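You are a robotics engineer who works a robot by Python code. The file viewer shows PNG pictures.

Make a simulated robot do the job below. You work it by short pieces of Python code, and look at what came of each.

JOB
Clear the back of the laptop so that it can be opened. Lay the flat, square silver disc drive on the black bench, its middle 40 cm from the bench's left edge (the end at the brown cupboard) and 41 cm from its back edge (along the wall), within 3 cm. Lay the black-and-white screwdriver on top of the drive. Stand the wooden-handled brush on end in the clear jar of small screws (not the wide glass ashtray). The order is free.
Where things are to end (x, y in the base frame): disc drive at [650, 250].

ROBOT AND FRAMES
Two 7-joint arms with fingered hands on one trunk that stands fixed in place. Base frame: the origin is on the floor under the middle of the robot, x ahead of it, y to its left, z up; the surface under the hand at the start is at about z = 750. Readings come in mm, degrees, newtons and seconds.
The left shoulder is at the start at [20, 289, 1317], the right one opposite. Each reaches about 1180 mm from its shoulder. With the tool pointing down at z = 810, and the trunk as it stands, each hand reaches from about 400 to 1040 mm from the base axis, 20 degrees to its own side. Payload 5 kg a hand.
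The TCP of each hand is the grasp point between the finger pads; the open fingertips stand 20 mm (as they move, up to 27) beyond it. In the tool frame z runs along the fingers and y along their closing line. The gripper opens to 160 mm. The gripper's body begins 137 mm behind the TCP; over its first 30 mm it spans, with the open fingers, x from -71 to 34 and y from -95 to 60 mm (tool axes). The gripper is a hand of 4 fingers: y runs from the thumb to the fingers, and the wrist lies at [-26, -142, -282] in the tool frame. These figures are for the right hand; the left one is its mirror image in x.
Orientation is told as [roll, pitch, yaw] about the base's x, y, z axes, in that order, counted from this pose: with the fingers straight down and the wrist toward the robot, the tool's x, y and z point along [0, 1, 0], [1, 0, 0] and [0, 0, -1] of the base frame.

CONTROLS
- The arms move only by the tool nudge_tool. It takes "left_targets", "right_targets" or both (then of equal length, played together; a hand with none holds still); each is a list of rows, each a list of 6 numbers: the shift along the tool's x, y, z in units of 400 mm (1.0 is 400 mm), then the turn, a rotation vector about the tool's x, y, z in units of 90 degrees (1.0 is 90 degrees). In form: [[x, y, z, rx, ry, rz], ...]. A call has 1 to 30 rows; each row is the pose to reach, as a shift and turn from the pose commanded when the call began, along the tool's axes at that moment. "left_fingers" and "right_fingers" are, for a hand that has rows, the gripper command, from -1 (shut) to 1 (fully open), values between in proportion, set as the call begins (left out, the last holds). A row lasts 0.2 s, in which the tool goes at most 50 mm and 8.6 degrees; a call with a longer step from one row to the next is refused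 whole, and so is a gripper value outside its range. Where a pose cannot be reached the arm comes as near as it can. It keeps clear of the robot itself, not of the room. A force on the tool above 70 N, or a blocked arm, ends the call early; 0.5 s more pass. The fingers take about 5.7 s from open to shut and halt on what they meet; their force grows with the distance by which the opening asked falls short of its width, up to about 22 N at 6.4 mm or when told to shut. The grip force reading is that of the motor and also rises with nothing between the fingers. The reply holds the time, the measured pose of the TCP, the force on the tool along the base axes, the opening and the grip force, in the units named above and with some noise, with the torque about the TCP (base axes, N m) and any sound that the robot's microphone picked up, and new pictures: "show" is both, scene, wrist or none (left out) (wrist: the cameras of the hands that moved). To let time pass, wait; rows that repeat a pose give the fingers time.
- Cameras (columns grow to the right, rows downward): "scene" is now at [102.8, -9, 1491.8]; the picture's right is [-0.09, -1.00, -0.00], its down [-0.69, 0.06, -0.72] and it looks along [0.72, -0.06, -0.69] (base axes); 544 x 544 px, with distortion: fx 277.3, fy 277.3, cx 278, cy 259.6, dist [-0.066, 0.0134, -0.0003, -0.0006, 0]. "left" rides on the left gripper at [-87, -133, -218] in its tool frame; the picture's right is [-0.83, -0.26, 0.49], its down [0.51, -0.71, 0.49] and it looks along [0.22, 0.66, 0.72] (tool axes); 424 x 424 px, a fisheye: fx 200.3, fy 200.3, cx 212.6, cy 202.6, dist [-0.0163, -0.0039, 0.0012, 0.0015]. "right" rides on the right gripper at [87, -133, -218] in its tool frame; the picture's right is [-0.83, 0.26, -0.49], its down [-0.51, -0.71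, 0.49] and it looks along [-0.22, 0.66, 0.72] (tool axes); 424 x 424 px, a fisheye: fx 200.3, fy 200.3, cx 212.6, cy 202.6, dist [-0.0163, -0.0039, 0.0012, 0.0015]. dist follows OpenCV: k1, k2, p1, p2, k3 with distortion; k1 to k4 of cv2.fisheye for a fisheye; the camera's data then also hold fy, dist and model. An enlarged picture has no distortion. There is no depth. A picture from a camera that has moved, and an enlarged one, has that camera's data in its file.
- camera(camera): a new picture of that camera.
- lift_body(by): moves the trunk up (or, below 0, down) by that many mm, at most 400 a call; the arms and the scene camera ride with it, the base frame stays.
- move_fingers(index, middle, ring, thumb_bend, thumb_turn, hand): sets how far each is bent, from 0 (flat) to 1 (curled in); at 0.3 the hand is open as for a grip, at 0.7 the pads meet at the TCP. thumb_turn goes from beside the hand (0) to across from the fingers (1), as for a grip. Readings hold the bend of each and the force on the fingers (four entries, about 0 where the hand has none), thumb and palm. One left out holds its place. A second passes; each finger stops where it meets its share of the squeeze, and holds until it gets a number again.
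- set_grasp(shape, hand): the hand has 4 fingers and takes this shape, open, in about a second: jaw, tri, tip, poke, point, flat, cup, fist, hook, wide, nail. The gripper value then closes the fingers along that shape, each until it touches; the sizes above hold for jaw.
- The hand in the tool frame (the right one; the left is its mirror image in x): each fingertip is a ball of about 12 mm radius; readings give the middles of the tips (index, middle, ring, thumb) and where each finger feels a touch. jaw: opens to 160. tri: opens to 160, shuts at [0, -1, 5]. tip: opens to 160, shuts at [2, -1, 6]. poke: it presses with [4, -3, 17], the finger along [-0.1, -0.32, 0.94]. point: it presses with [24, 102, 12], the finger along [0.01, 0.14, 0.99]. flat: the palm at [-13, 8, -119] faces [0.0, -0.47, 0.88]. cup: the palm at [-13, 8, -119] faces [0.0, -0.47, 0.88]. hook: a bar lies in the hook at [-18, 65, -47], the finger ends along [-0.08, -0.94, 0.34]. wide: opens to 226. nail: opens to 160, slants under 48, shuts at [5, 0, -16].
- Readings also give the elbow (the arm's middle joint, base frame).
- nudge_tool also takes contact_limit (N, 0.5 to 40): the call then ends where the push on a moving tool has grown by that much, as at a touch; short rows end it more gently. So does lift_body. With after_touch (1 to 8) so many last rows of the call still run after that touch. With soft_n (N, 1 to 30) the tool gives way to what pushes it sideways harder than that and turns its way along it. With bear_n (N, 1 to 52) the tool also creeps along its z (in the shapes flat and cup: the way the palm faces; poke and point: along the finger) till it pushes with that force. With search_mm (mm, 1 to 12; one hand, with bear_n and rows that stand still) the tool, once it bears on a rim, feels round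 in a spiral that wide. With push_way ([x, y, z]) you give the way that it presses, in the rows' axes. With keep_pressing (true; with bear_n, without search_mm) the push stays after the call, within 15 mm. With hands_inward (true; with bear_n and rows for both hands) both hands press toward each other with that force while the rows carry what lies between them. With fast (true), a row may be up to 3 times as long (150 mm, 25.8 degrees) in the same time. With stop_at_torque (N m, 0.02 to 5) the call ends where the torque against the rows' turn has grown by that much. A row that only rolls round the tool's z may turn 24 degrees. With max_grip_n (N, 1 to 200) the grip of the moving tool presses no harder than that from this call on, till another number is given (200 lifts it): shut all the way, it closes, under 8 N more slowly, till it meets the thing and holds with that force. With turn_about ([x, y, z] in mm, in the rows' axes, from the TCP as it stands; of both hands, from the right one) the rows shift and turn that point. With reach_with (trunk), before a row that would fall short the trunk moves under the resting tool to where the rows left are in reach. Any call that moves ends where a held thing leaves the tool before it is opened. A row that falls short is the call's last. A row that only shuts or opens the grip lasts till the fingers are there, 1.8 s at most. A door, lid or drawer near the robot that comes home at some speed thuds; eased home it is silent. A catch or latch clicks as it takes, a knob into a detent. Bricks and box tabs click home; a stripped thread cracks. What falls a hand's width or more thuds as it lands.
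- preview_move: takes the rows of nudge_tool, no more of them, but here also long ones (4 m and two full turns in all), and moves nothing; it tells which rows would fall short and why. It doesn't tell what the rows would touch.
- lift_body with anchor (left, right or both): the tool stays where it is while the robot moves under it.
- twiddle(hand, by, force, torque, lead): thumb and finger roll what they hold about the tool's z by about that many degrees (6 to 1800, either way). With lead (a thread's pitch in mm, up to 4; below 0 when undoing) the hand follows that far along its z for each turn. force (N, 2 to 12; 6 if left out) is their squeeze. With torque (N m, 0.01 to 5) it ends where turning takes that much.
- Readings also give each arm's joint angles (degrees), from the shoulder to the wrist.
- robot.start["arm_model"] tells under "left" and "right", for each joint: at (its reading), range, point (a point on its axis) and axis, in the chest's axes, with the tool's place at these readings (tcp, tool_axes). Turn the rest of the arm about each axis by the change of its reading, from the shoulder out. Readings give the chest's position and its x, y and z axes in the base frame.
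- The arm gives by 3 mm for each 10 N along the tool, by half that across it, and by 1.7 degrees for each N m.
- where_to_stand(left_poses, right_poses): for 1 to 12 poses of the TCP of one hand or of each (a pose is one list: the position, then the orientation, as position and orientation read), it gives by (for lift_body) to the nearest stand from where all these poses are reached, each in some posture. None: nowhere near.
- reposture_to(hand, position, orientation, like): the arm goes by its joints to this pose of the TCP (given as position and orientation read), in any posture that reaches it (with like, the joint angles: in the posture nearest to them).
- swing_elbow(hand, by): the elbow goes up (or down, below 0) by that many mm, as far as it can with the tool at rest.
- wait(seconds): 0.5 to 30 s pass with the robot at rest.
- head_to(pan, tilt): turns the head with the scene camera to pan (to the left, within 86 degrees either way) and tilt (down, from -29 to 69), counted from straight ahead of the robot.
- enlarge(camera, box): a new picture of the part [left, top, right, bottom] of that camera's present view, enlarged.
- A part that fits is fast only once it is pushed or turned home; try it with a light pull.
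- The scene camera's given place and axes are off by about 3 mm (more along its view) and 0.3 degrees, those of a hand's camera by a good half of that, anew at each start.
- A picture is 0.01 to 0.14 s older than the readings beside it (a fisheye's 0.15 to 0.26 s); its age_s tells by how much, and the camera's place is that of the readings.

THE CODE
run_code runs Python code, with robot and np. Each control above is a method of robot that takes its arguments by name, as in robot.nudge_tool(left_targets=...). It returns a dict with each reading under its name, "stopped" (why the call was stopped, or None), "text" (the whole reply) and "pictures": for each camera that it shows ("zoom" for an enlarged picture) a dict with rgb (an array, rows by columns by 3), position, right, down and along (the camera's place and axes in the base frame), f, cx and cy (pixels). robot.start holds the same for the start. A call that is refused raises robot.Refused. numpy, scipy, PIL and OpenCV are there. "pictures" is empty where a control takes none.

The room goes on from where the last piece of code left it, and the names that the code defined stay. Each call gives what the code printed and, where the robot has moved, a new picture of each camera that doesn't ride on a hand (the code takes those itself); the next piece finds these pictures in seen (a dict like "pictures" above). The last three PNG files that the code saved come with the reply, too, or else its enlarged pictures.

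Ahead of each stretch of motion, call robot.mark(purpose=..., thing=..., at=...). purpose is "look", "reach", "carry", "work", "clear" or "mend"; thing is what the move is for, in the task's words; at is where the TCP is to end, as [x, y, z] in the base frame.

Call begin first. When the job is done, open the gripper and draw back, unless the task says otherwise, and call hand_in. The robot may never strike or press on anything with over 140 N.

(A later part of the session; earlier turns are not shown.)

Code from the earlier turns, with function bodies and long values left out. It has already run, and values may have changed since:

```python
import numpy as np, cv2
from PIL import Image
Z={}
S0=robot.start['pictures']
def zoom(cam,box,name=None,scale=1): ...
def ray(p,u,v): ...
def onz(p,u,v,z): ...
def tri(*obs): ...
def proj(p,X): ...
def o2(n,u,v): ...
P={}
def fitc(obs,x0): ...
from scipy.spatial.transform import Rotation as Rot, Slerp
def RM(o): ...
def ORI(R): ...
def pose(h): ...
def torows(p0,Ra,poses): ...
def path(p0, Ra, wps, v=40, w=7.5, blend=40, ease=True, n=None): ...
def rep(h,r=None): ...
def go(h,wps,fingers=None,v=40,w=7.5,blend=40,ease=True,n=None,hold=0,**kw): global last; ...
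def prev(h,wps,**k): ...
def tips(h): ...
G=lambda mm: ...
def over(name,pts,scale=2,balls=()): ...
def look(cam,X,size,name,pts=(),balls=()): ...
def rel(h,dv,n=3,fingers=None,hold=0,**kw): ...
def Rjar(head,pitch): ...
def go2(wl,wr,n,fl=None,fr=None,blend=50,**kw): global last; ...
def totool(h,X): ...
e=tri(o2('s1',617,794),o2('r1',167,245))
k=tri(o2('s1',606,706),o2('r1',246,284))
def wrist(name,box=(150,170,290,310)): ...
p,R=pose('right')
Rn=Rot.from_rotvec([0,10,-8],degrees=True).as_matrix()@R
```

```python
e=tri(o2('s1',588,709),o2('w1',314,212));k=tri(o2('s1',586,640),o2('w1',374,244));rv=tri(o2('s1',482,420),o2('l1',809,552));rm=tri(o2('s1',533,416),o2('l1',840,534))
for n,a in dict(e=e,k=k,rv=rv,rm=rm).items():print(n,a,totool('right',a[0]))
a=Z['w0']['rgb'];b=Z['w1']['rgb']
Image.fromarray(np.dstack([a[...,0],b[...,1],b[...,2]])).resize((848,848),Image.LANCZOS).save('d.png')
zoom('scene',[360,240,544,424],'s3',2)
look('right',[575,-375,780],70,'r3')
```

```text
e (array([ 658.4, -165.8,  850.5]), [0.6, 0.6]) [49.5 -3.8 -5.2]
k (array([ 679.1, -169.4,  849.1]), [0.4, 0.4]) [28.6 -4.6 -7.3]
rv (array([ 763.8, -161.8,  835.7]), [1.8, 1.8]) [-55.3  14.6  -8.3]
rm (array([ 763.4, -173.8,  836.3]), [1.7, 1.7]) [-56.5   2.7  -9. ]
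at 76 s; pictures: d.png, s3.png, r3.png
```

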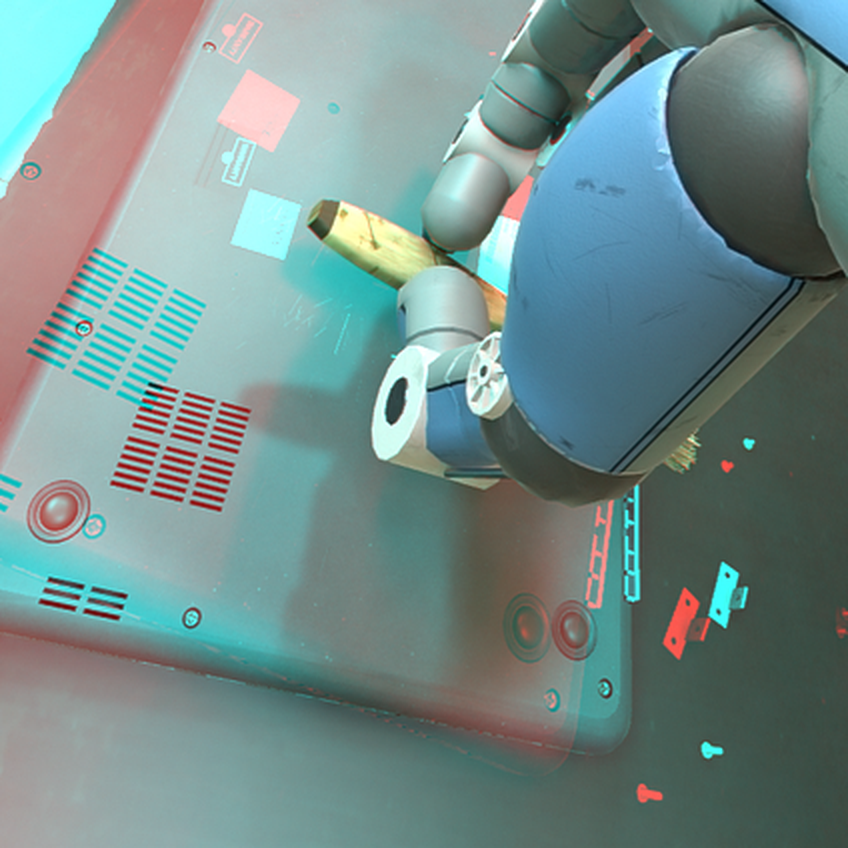

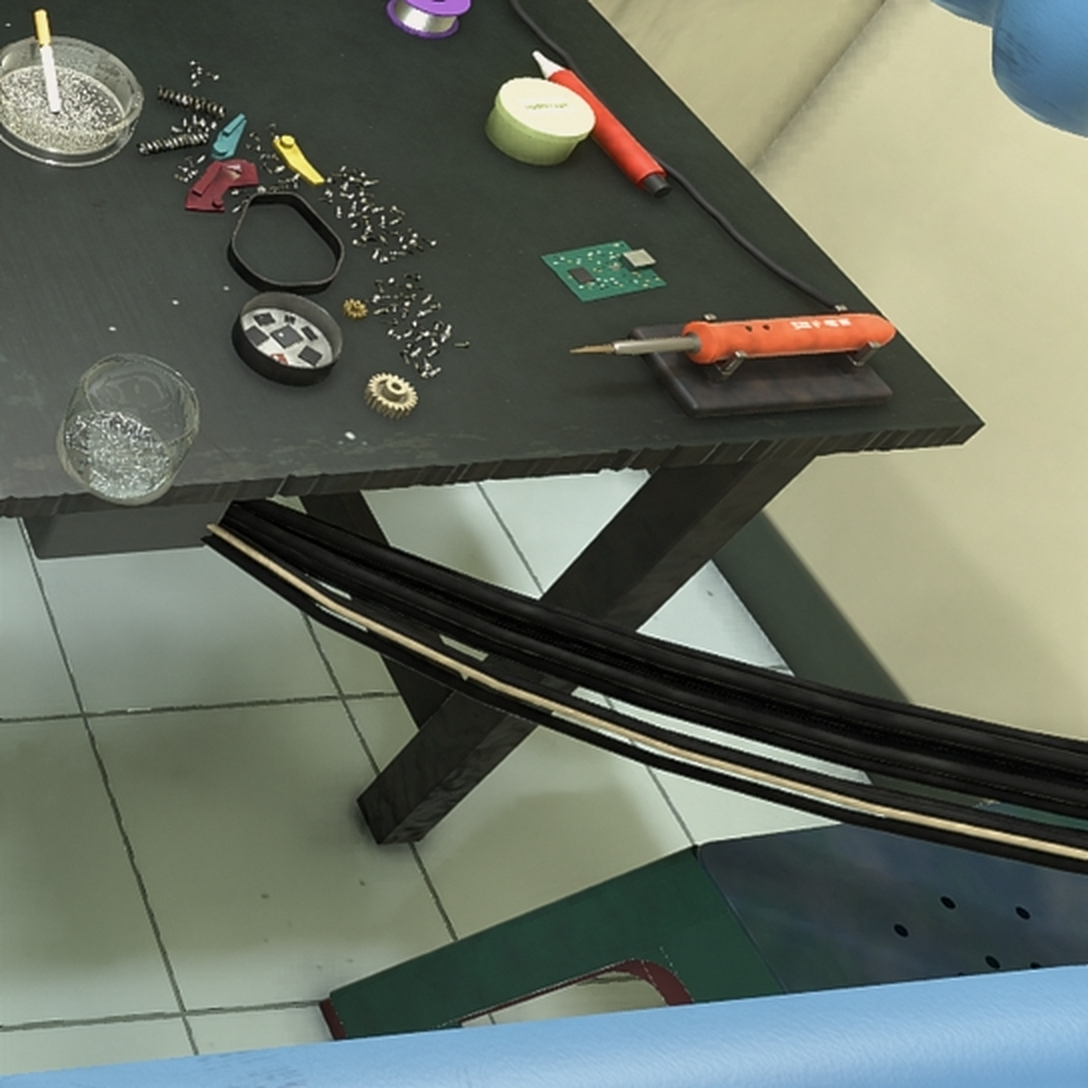

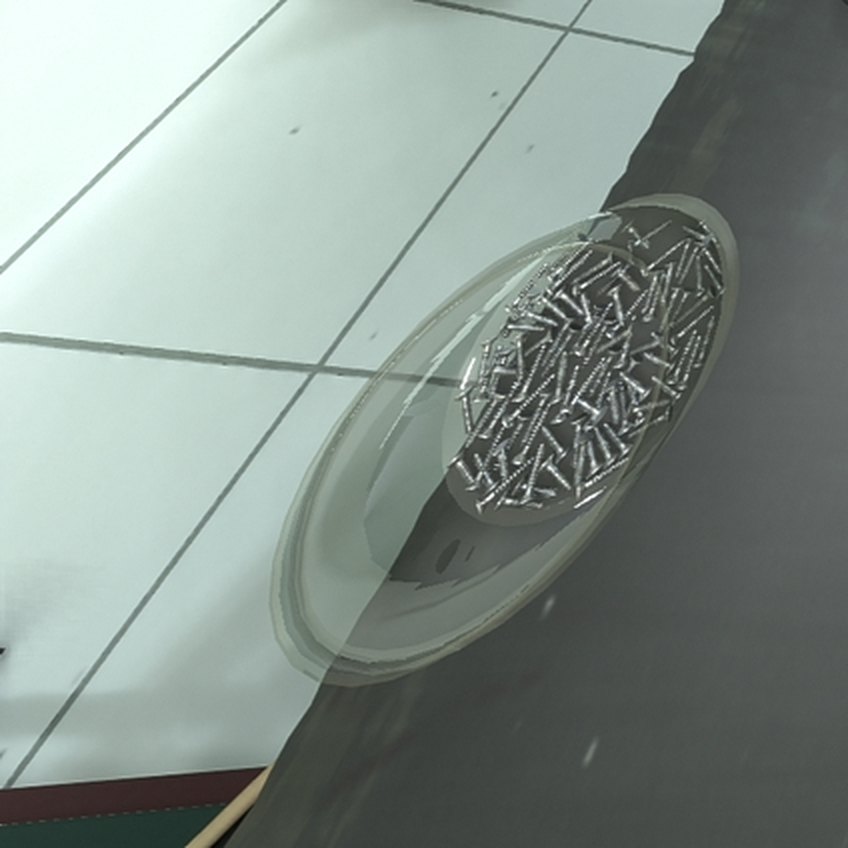

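```python
cab=np.array([(334,592),(375,645),(420,690),(500,752),(560,788),(600,812)])
cs=np.array([np.interp(np.linspace(0,5,100),range(6),cab[:,i]) for i in (0,1)]).T
for uv in [(210,527),(400,640),(600,725),(900,815)]:
    print(min([tri(o2('s3',*uv),(S0['right'],u/2,v/2)) for u,v in cs],key=lambda a:a[1][0]))
# bristle corner from the wrist camera at known distance from the handle end
o,d=ray(*o2('w1',688,470));E=e[0]
for t in np.arange(280,360,.5):
    X=o+d*t
    if abs(np.linalg.norm(X-E)-161)<.2:print('corner',totool('right',X))
print('rivet along scene ray',[totool('right',X) for X in [ray(*o2('s1',533,416))[0]+ray(*o2('s1',533,416))[1]*t for t in np.arange(900,1000,.5)] if abs(np.linalg.norm(X-E)-113.5)<.25])
tipT=np.array([-112,5,8.])
p0,Ra=pose('right')
Rj=Rjar(90,14);pj=np.array([576,-372,832])-Rj@tipT
pp=path(p0,Ra,[(pj+[20,40,8],Slerp([0,1],Rot.from_matrix([Ra,Rj]))(.85).as_matrix()),(pj,Rj)],w=5)
for p,R in pp:print(p.round(),'tip',(p+R@tipT).round(),'wrist',(p+R@[-26,-142,-282]).round())
prev('right',pp)
```

```text
(array([ 555.4, -447.7,  688.8]), [3.2, 3.2])
(array([ 504.5, -566. ,  627.7]), [1.2, 1.2])
(array([ 455.3, -679.2,  597.4]), [0.8, 0.8])
(array([ 390.4, -828.6,  592.2]), [0.9, 0.9])
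corner [-110.7  -14.8    5.5]
rivet along scene ray [array([-63.5,   2. ,  -2.1]), array([-64. ,   2. ,  -1.8])]
[ 704. -171.  839.] tip [ 812. -184.  811.] wrist [ 758. -324. 1112.]
[ 699. -177.  844.] tip [ 806. -193.  812.] wrist [ 754. -341. 1109.]
[ 693. -185.  850.] tip [ 797. -206.  813.] wrist [ 748. -364. 1106.]
[ 687. -193.  857.] tip [ 788. -218.  815.] wrist [ 740. -387. 1102.]
[ 680. -201.  863.] tip [ 778. -230.  816.] wrist [ 731. -409. 1097.]
[ 674. -209.  869.] tip [ 768. -242.  817.] wrist [ 720. -430. 1092.]
[ 667. -217.  875.] tip [ 757. -253.  818.] wrist [ 708. -450. 1086.]
[ 661. -225.  882.] tip [ 747. -264.  820.] wrist [ 696. -470. 1081.]
[ 655. -233.  888.] tip [ 735. -274.  821.] wrist [ 682. -488. 1074.]
[ 648. -241.  894.] tip [ 724. -283.  823.] wrist [ 667. -506. 1068.]
[ 642. -249.  901.] tip [ 712. -292.  824.] wrist [ 651. -522. 1062.]
[ 635. -257.  907.] tip [ 700. -301.  826.] wrist [ 634. -537. 1056.]
[ 629. -265.  913.] tip [ 688. -309.  828.] wrist [ 616. -551. 1050.]
[ 623. -273.  920.] tip [ 675. -316.  830.] wrist [ 597. -564. 1044.]
[ 616. -281.  926.] tip [ 663. -323.  833.] wrist [ 578. -575. 1038.]
[ 610. -289.  932.] tip [ 651. -329.  835.] wrist [ 558. -585. 1033.]
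[ 603. -297.  939.] tip [ 638. -335.  838.] wrist [ 537. -594. 1028.]
[ 597. -305.  945.] tip [ 626. -340.  842.] wrist [ 517. -601. 1024.]
[ 591. -315.  948.] tip [ 613. -347.  843.] wrist [ 495. -609. 1017.]
[ 584. -326.  948.] tip [ 601. -355.  840.] wrist [ 474. -617. 1008.]
[ 578. -339.  945.] tip [ 589. -363.  836.] wrist [ 453. -625.  997.]
[ 573. -348.  943.] tip [ 580. -369.  833.] wrist [ 436. -630.  989.]
[ 571. -353.  943.] tip [ 576. -372.  832.] wrist [ 429. -633.  986.]
every row is in reach
right fingertips at the last pose, as now bent (base frame): [[584.0, -366.0, 951.0], [565.0, -447.0, 949.0], [562.0, -464.0, 922.0], [548.0, -369.0, 949.0]]
at 76 s; pictures: scene
```

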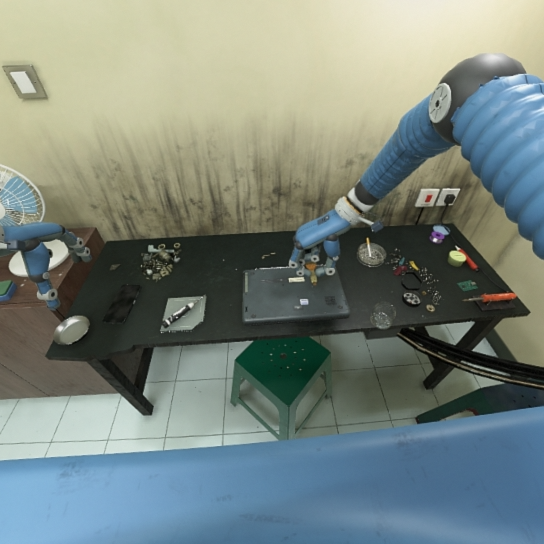

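```python
tipT=np.array([-112,5,6.]);endT=np.array([49,-3.6,-5.8])
Rj=Rjar(90,15)@Rot.from_rotvec([0,0,3],degrees=True).as_matrix()
print('brush axis',Rj@(endT-tipT)/162)
pj=np.array([575.5,-373,830])-Rj@tipT
go('right',[(pj+[20,40,8],Slerp([0,1],Rot.from_matrix([Ra,Rj]))(.85).as_matrix()),(pj,Rj)],w=5);print(tips('right'))
def model():
    p,R=pose('right');return [p+R@x for x in (tipT,endT,tipT+[1,20,0],tipT-[1,20,0])]
circ=lambda z,r,c=(575.6,-375.2):[[c[0]+r*np.cos(t),c[1]+r*np.sin(t),z] for t in np.arange(0,6.28,.524)]
look('scene',[575,-365,865],110,'s1',model()+circ(805.6,31))
look('right',[575,-370,810],130,'r1',model()+circ(805.6,31))
wrist('w2',(130,180,290,340))
```

```text
brush axis [-0.00100077  0.18723041  0.98018364]
t 81.2 stopped None
  position [575.9, -351.3, 938.4]
  orientation [75.5, 3.3, -0.4]
  contact_force [0.1, -0.6, -1.0]
  moment [0.0, 0.0, -0.03]
  grip_width 6.3
  finger_force 9.7
  bend [0.73, 1.0, 1.0, 0.55, 1.0]
  finger forces [9.4, 0.0, 0.0, 0.0, 9.3, 0.1]
  fingertips [[5.4, 14.3, -14.2], [-15.4, -4.1, -92.6], [-44.0, -6.7, -102.2], [2.8, -20.9, -16.9]]
  joint angles [110.8, 44.4, -7.4, 97.5, 80.6, -70.5, -88.0]
  elbow [330.8, -606.5, 1399.0]
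 + right_touch [[0.2, 6.4, -3.6], None, None, [-2.5, -11.6, -3.2]]
 + right joints allow a turn about the tool's z of [160.0, -90.0]
[[ 590.6 -363.8  946.3]
 [ 571.6 -444.8  946.9]
 [ 567.5 -461.2  921.8]
 [ 555.3 -366.8  946.5]]
at 81 s; pictures: scene, s1.png, r1.png, w2.png
```

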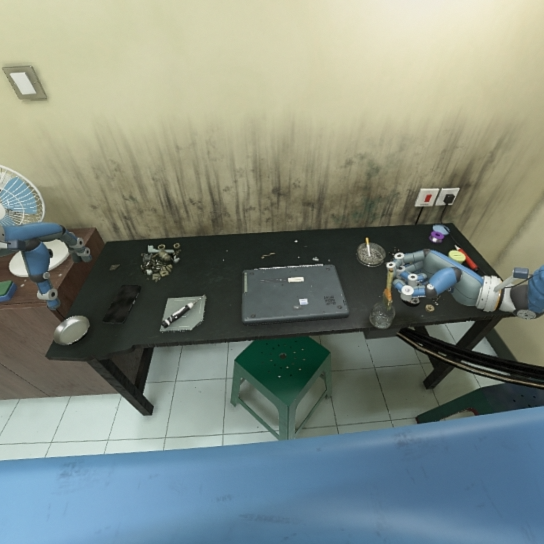

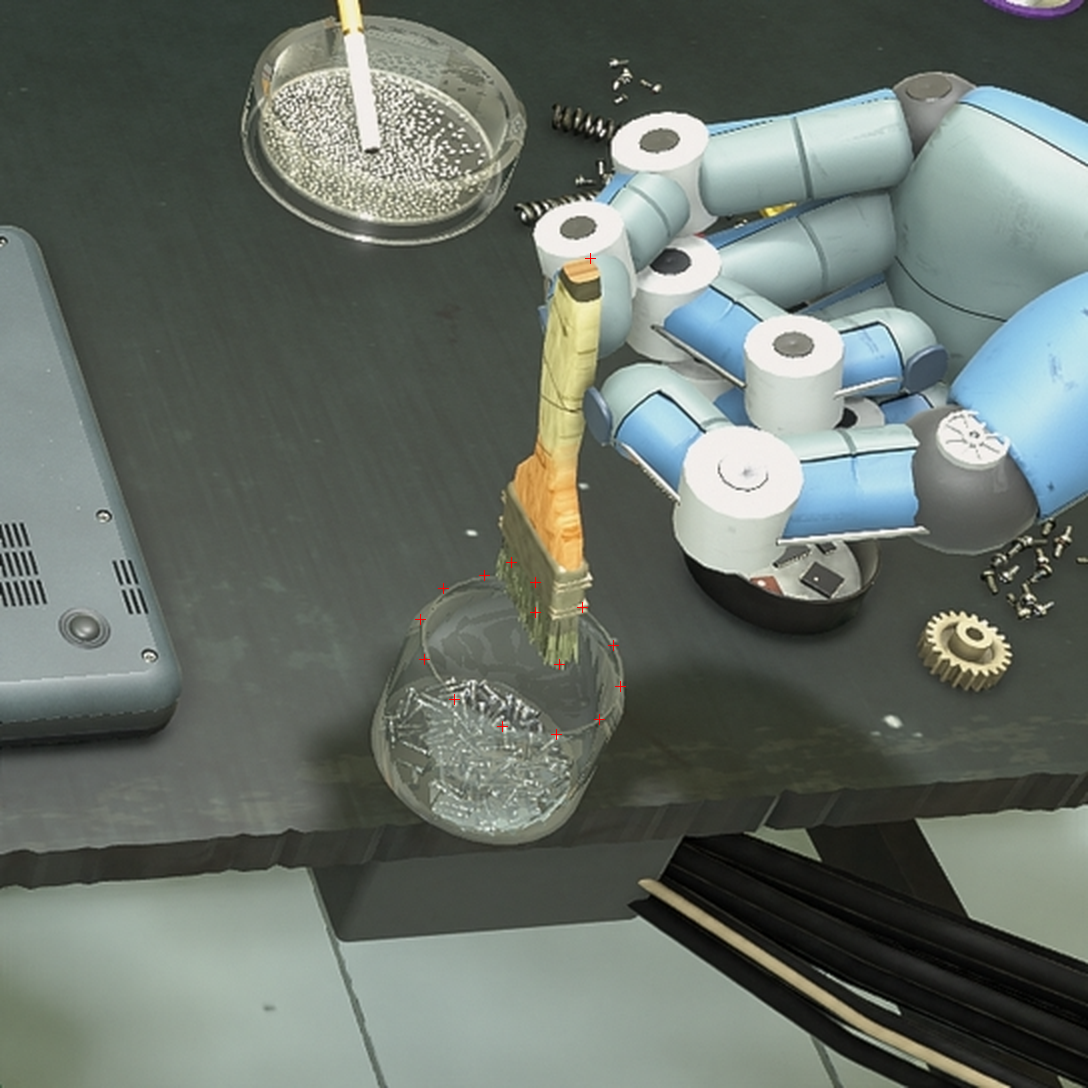

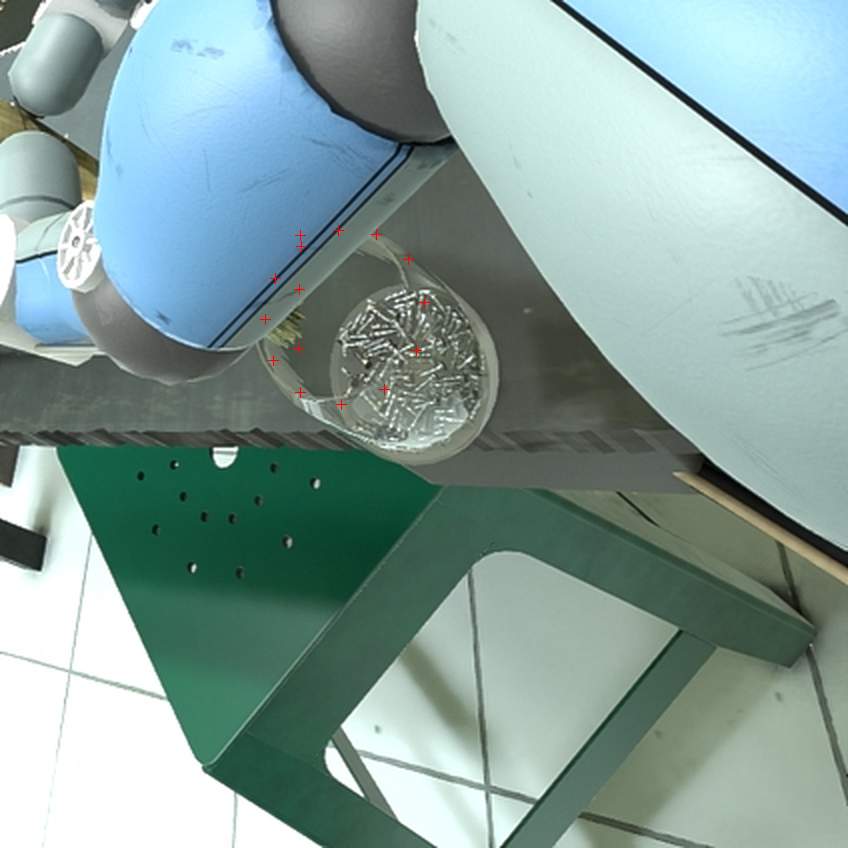

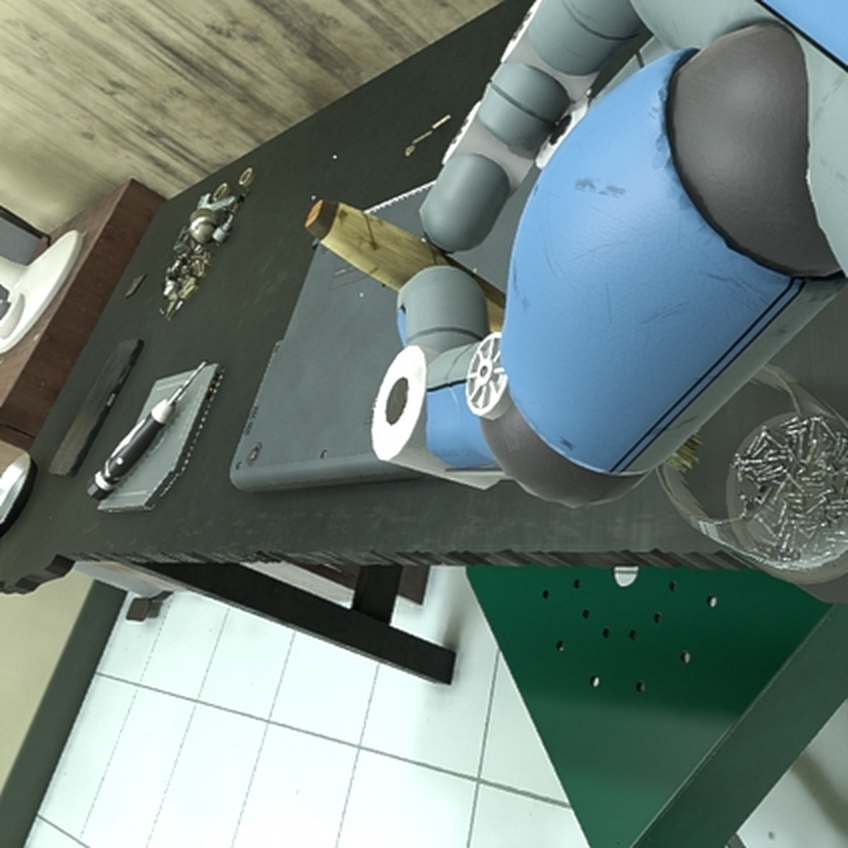

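```python
robot.mark(purpose='carry',thing='brush',at=[576,-351,864])
p,R=pose('right')
zs=list(np.arange(p[2]-3,880,-5))+list(np.arange(878,857,-2.2))
rows=torows(p,R,[([575.6,-351.3,z],R) for z in zs])
last=robot.nudge_tool(right_targets=rows,contact_limit=1.8);rep('right');print(np.round(model(),1))
look('scene',[575,-365,825],90,'s1')
look('right',[575,-370,790],130,'r1')
wrist('w3',(130,180,290,340))
```

```text
t 86.2 stopped stopped in row 22 (right hand): the force on the tool changed by as much as was asked; the commanded pose now lies on the row's line, as far along as the tool got
  position [574.7, -349.6, 863.3]
  orientation [75.5, 3.3, -0.9]
  contact_force [0.2, -0.6, 0.2]
  moment [0.01, -0.01, 0.0]
  grip_width 6.8
  finger_force 10.2
  bend [0.74, 1.0, 1.0, 0.54, 1.0]
  finger forces [9.4, 0.1, 0.0, 0.1, 9.0, 0.1]
  fingertips [[5.4, 14.3, -14.2], [-15.4, -4.1, -92.6], [-44.0, -6.7, -102.2], [4.0, -21.0, -16.2]]
  joint angles [97.7, 44.1, -0.1, 89.5, 82.3, -72.1, -89.6]
  elbow [344.3, -598.8, 1324.6]
 + right_touch [[-0.7, 6.9, -3.2], None, None, [-0.5, -10.7, -3.3]]
 + right joints allow a turn about the tool's z of [160.0, -80.0]
 + stopped in row 22 (right hand) the force on the tool changed by as much as was asked; the commanded pose now lies on the row's line, as far along as the tool got
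[[ 573.  -371.8  753.3]
 [ 574.  -342.9  912.3]
 [ 593.  -371.9  753.1]
 [ 553.  -371.7  753.4]]
at 88 s; pictures: scene, s1.png, r1.png, w3.png
```

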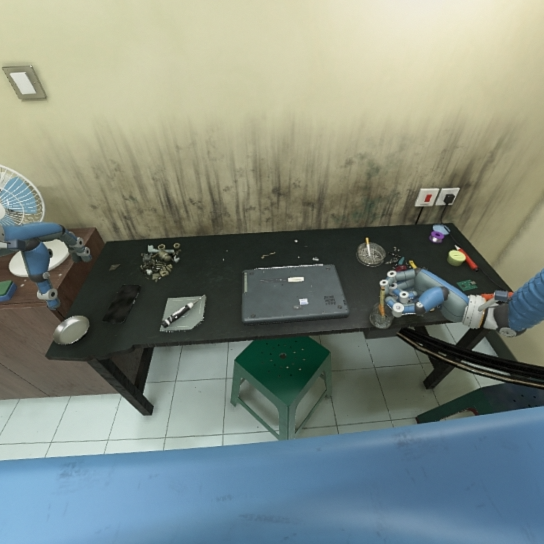

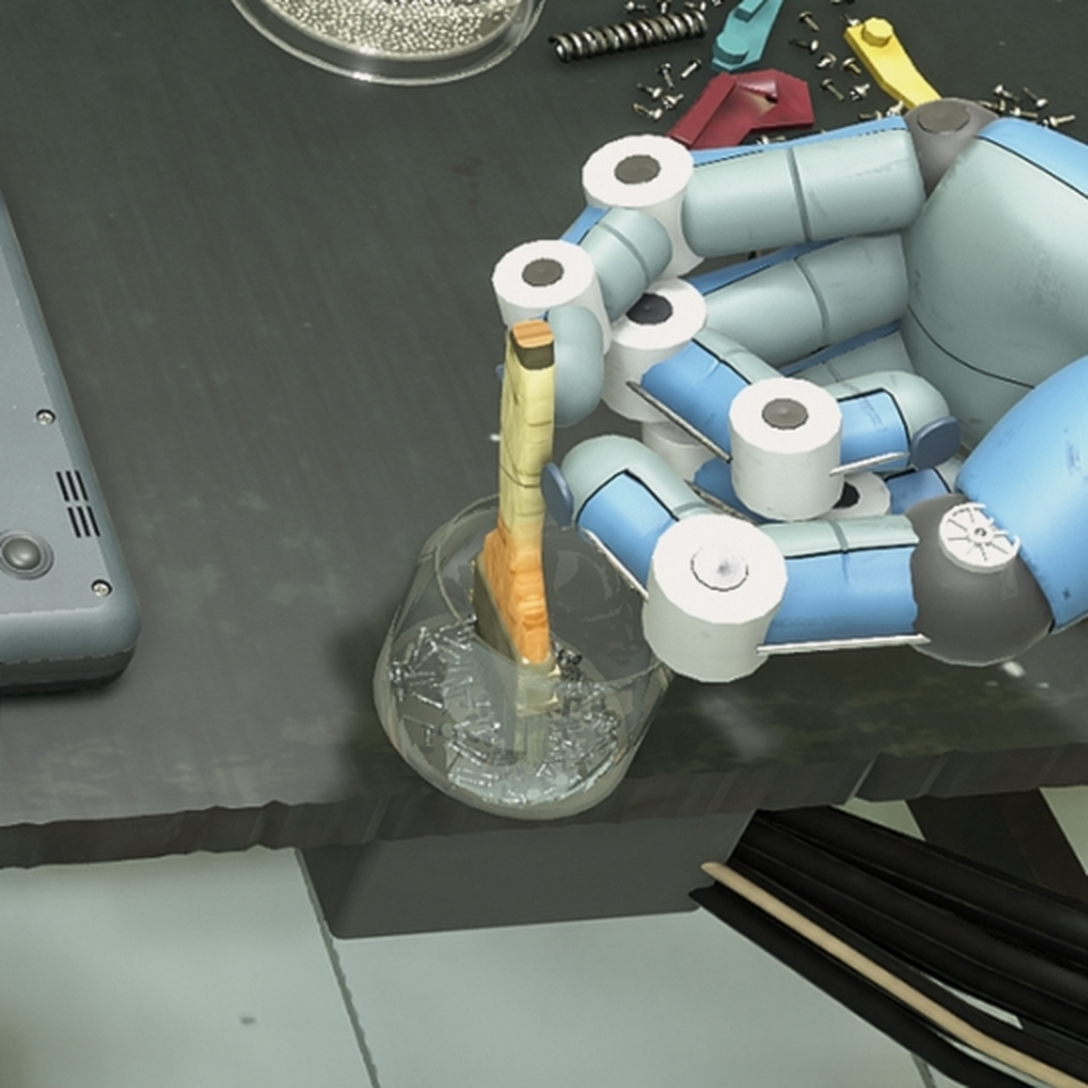

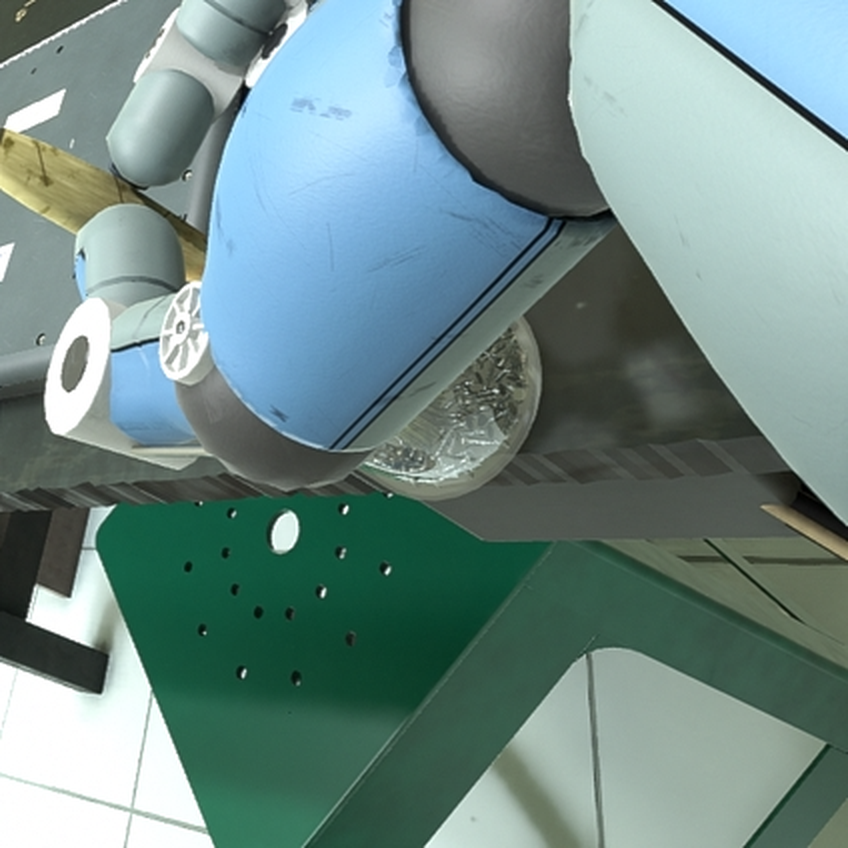

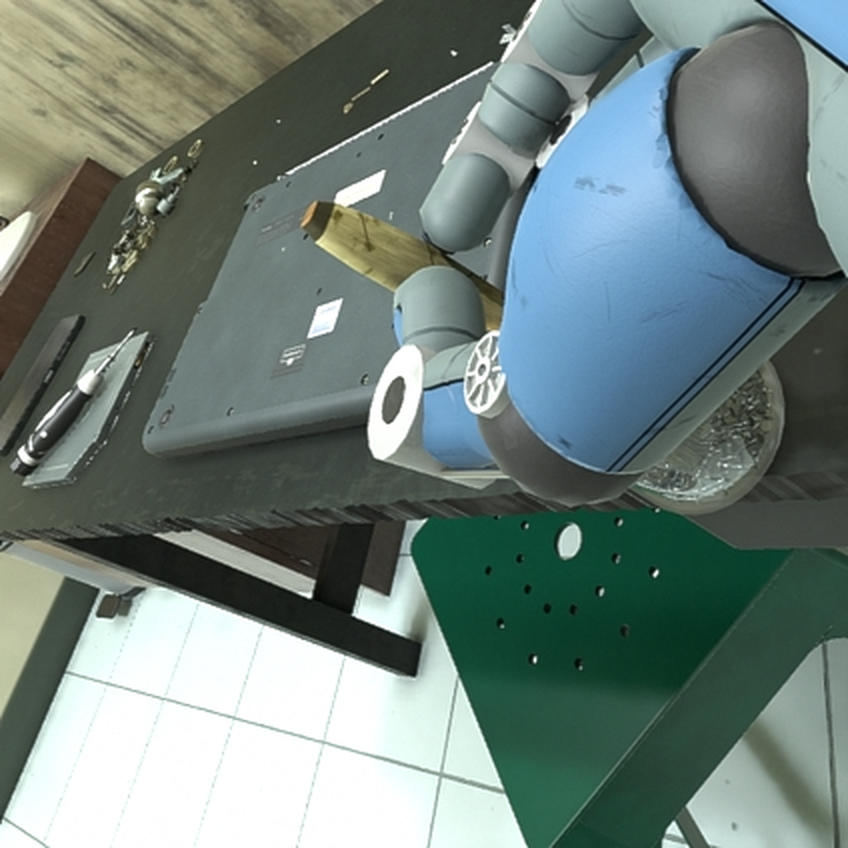

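```python
robot.mark(purpose='clear',thing='brush',at=[560,-470,960])
last=robot.nudge_tool(right_targets=[[0,0,0,0,0,0]],right_fingers=G(36));rep('right')
look('scene',[575,-365,825],90,'s1')
wrist('w4',(130,180,290,340))
```

```text
t 89.5 stopped None
  position [573.8, -351.3, 863.1]
  orientation [75.5, 3.3, -0.9]
  contact_force [-0.1, -0.8, 1.1]
  moment [-0.02, -0.02, -0.05]
  grip_width 36.2
  finger_force 0.1
  bend [0.71, 0.93, 0.95, 0.44, 1.0]
  finger forces [0.0, 0.0, 0.0, 0.1, 0.1, 0.1]
  fingertips [[5.3, 30.9, -14.6], [-15.8, -5.6, -73.4], [-45.1, -11.5, -87.0], [3.2, -31.9, -18.3]]
  joint angles [97.8, 44.2, -0.2, 89.6, 82.2, -72.1, -89.7]
  elbow [343.4, -602.8, 1325.5]
 + left_mean force [0.09, -0.21, 0.02]
 + right_mean force [-0.04, -0.21, -0.02]
 + right joints allow a turn about the tool's z of [160.0, -80.0]
at 90 s; pictures: scene, s1.png, w4.png
```

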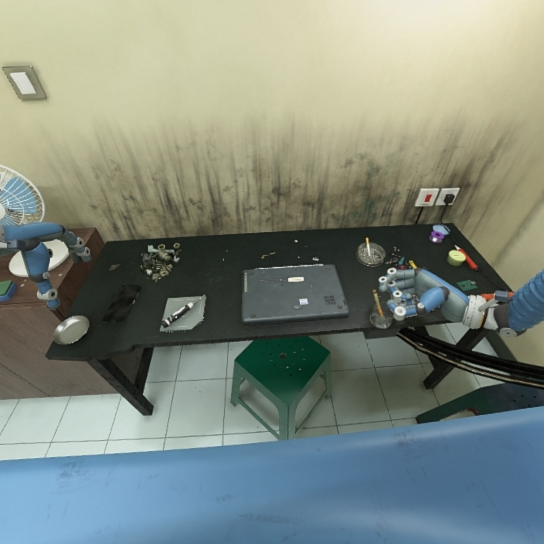

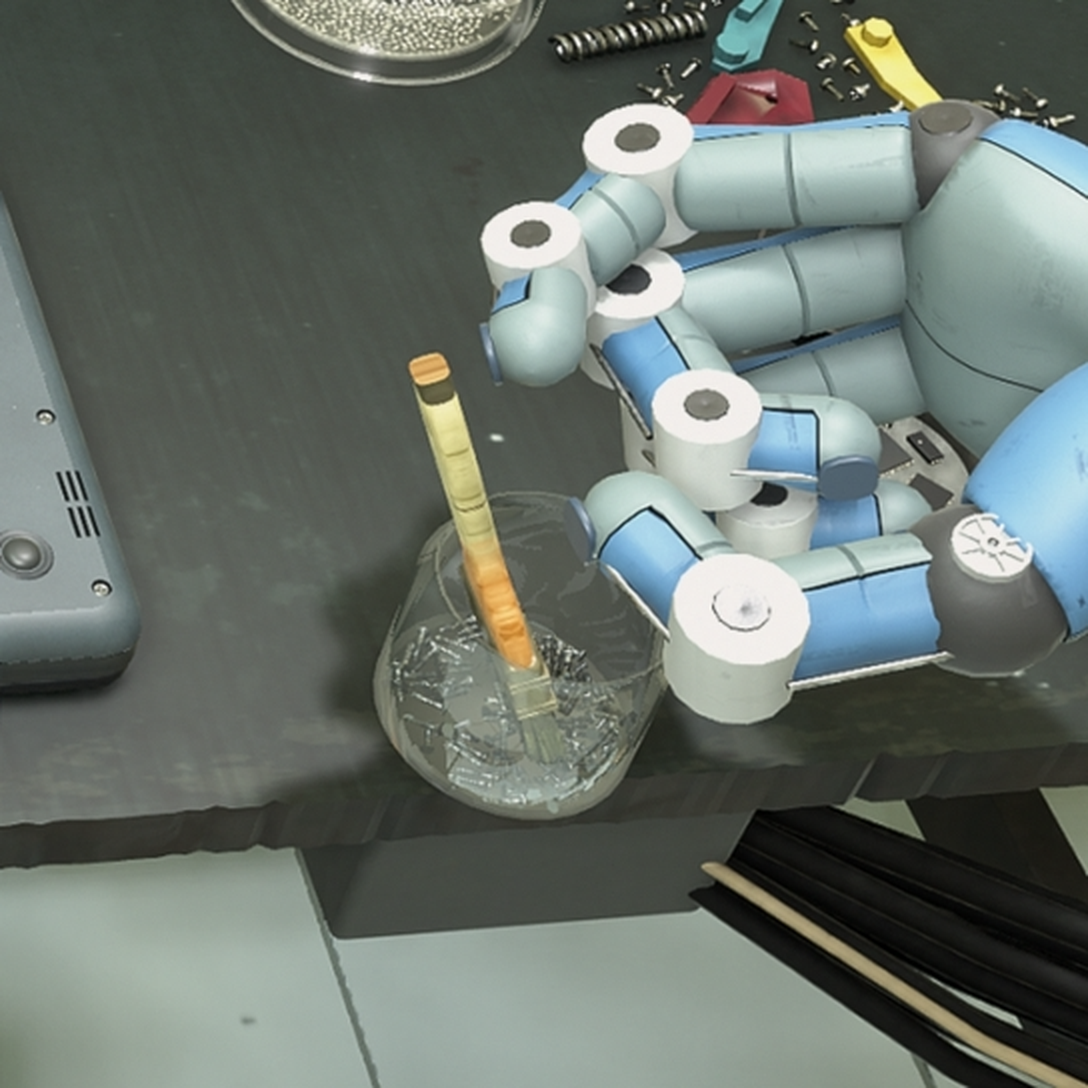

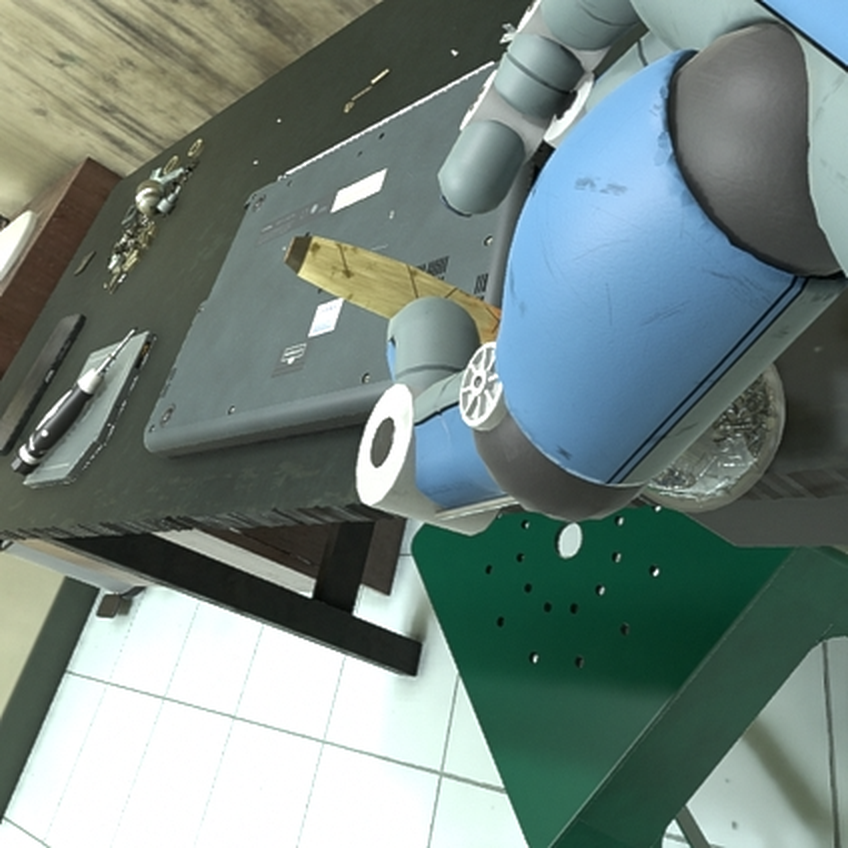

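```python
e1=tri(o2('s1',429,369),o2('w4',290,250));print('end',e1)
p,R=pose('right')
go('right',[(p+[0,-40,35],R),([570,-480,1000],Rjar(85,30))],fingers=1,v=20,blend=25)
look('scene',[575,-365,825],80,'s1',[e1[0]]+circ(747.5,33.5))
look('right',[575,-360,825],110,'r1',[e1[0]])
zoom('scene',[150,185,370,405],'s2',2);over('s2',[[650,250,759]]+[P[k] for k in ['lap_hole1','lap_hole2','lap_hole3','label_c','lic_c']])
```

```text
end (array([ 573.1, -317.1,  901.3]), [0.2, 0.2])
t 93.2 stopped None
  position [571.0, -479.1, 1002.0]
  orientation [59.9, -0.1, -5.1]
  contact_force [-1.2, 0.2, 0.6]
  moment [-0.03, 0.0, -0.05]
  grip_width 147.6
  finger_force 0.1
  bend [0.31, 0.93, 0.95, 0.22, 0.97]
  finger forces [0.1, 0.0, 0.1, 0.0, 0.0, 0.0]
  fingertips [[-0.3, 91.2, 4.0], [-15.8, -5.6, -73.4], [-45.1, -11.5, -87.0], [-0.2, -93.0, 2.9]]
  joint angles [131.9, 43.5, -27.7, 100.0, 77.2, -65.9, -88.6]
  elbow [275.6, -608.6, 1500.6]
 + right joints allow a turn about the tool's z of [170.0, -100.0]
at 95 s; pictures: scene, s1.png, r1.png, s2.png
```

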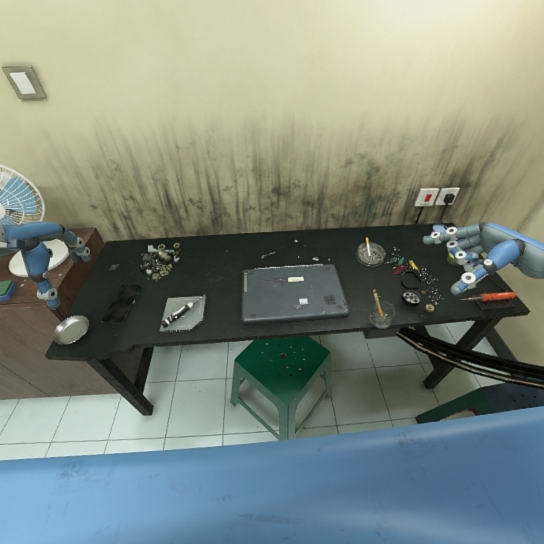

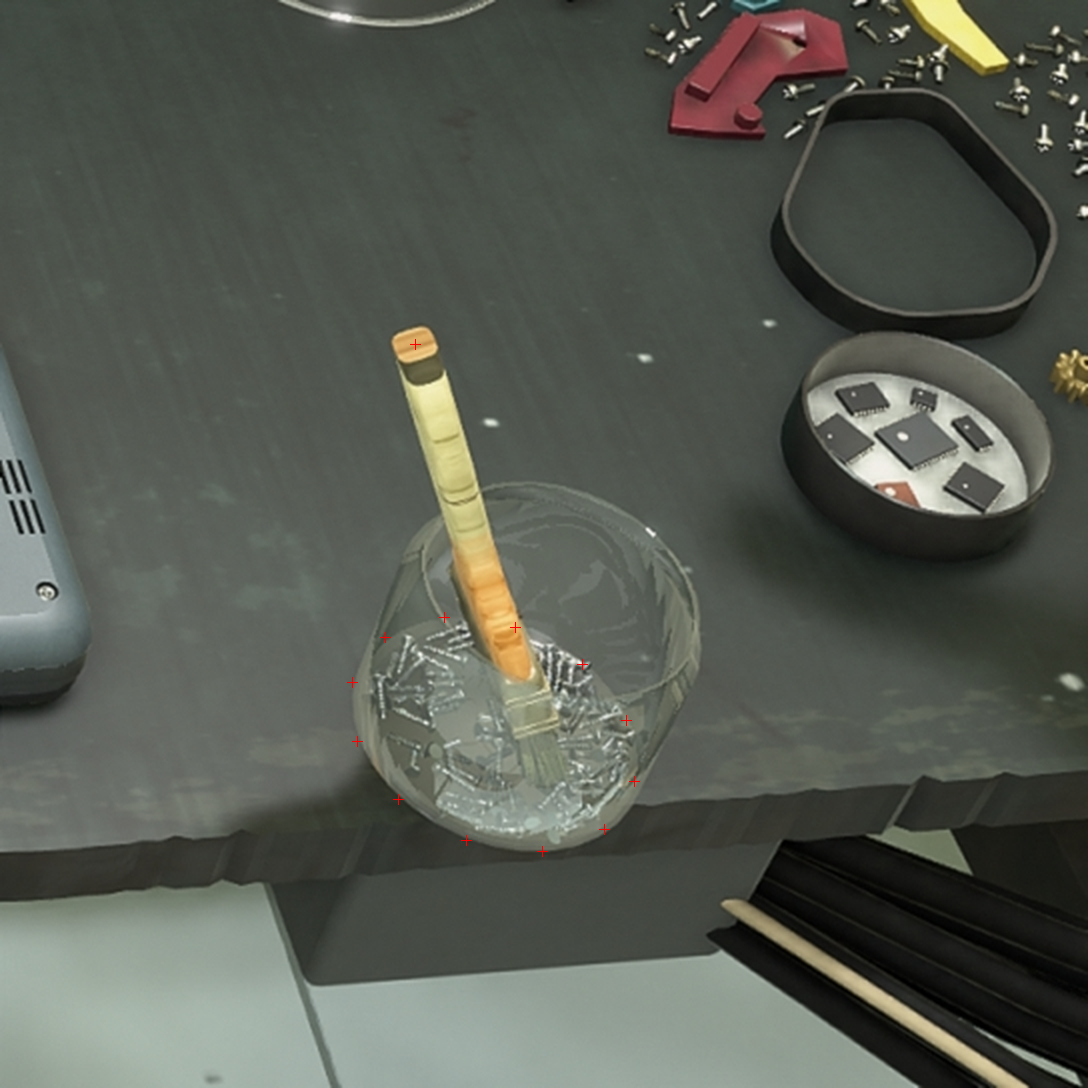

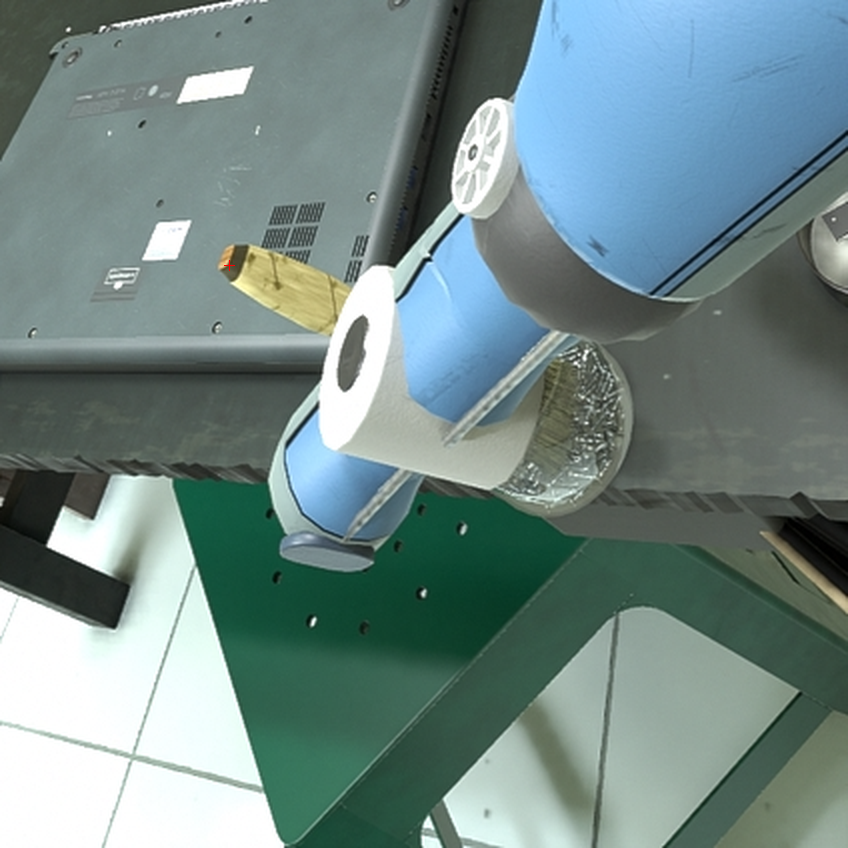

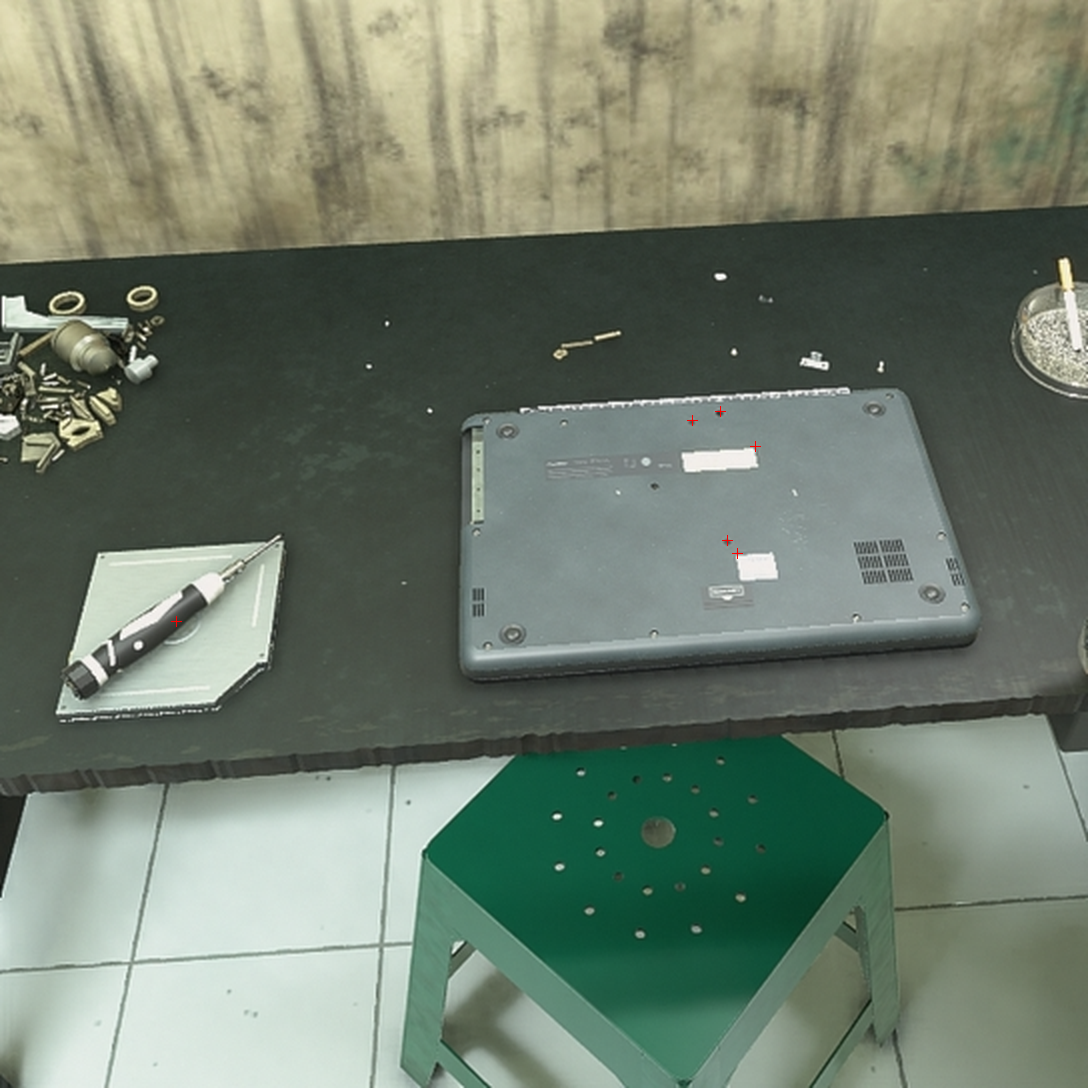

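```python
print('drive middle',((onz(*o2('s2',283,542),758.5)+onz(*o2('s2',57,715),758.5))/2).round(1))
look('scene',[715,-120,776],50,'s1')
```

```text
drive middle [648.7 250.2 758.5]
at 97 s; pictures: s1.png
```

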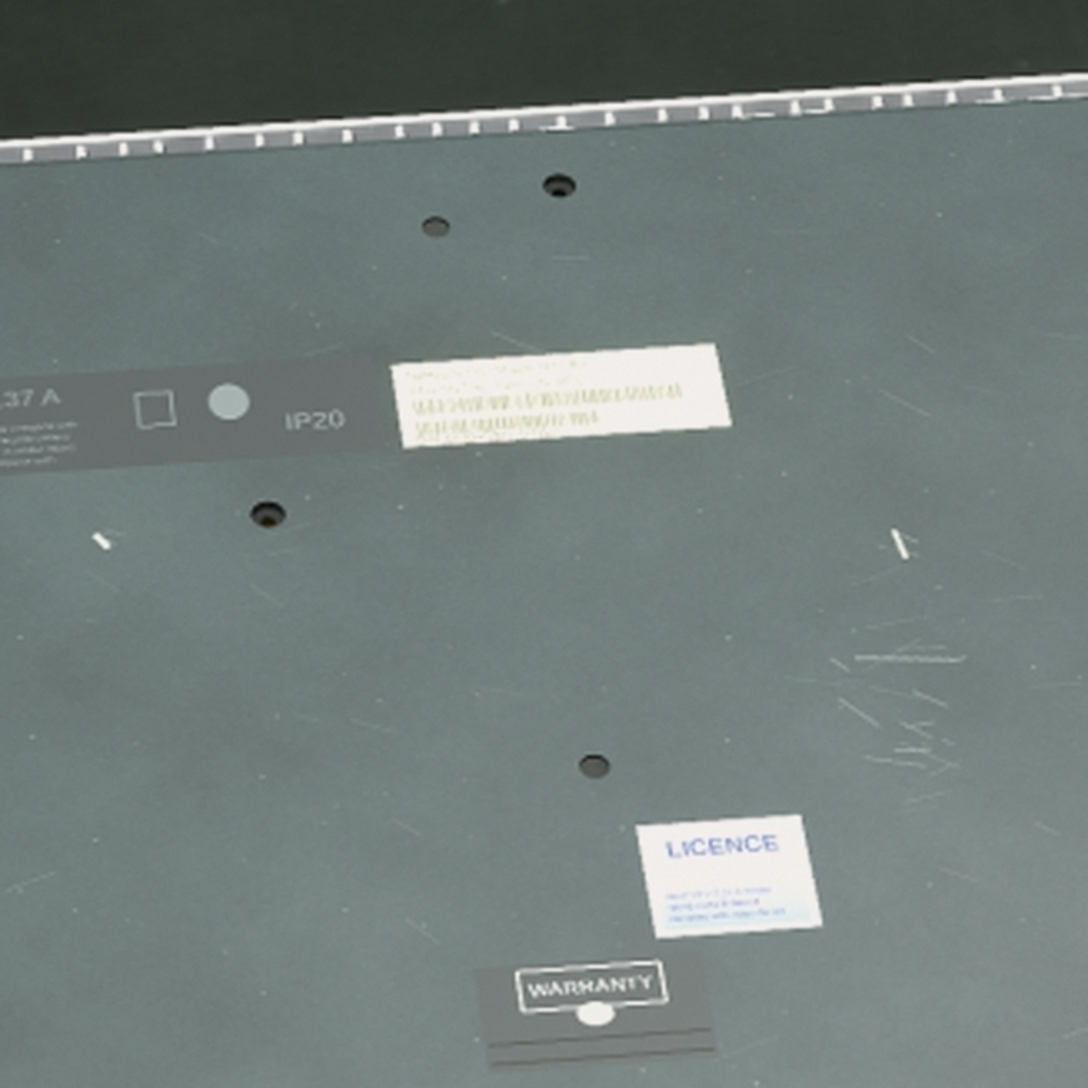

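Request:
hand_in()

```text
Handed in.
```

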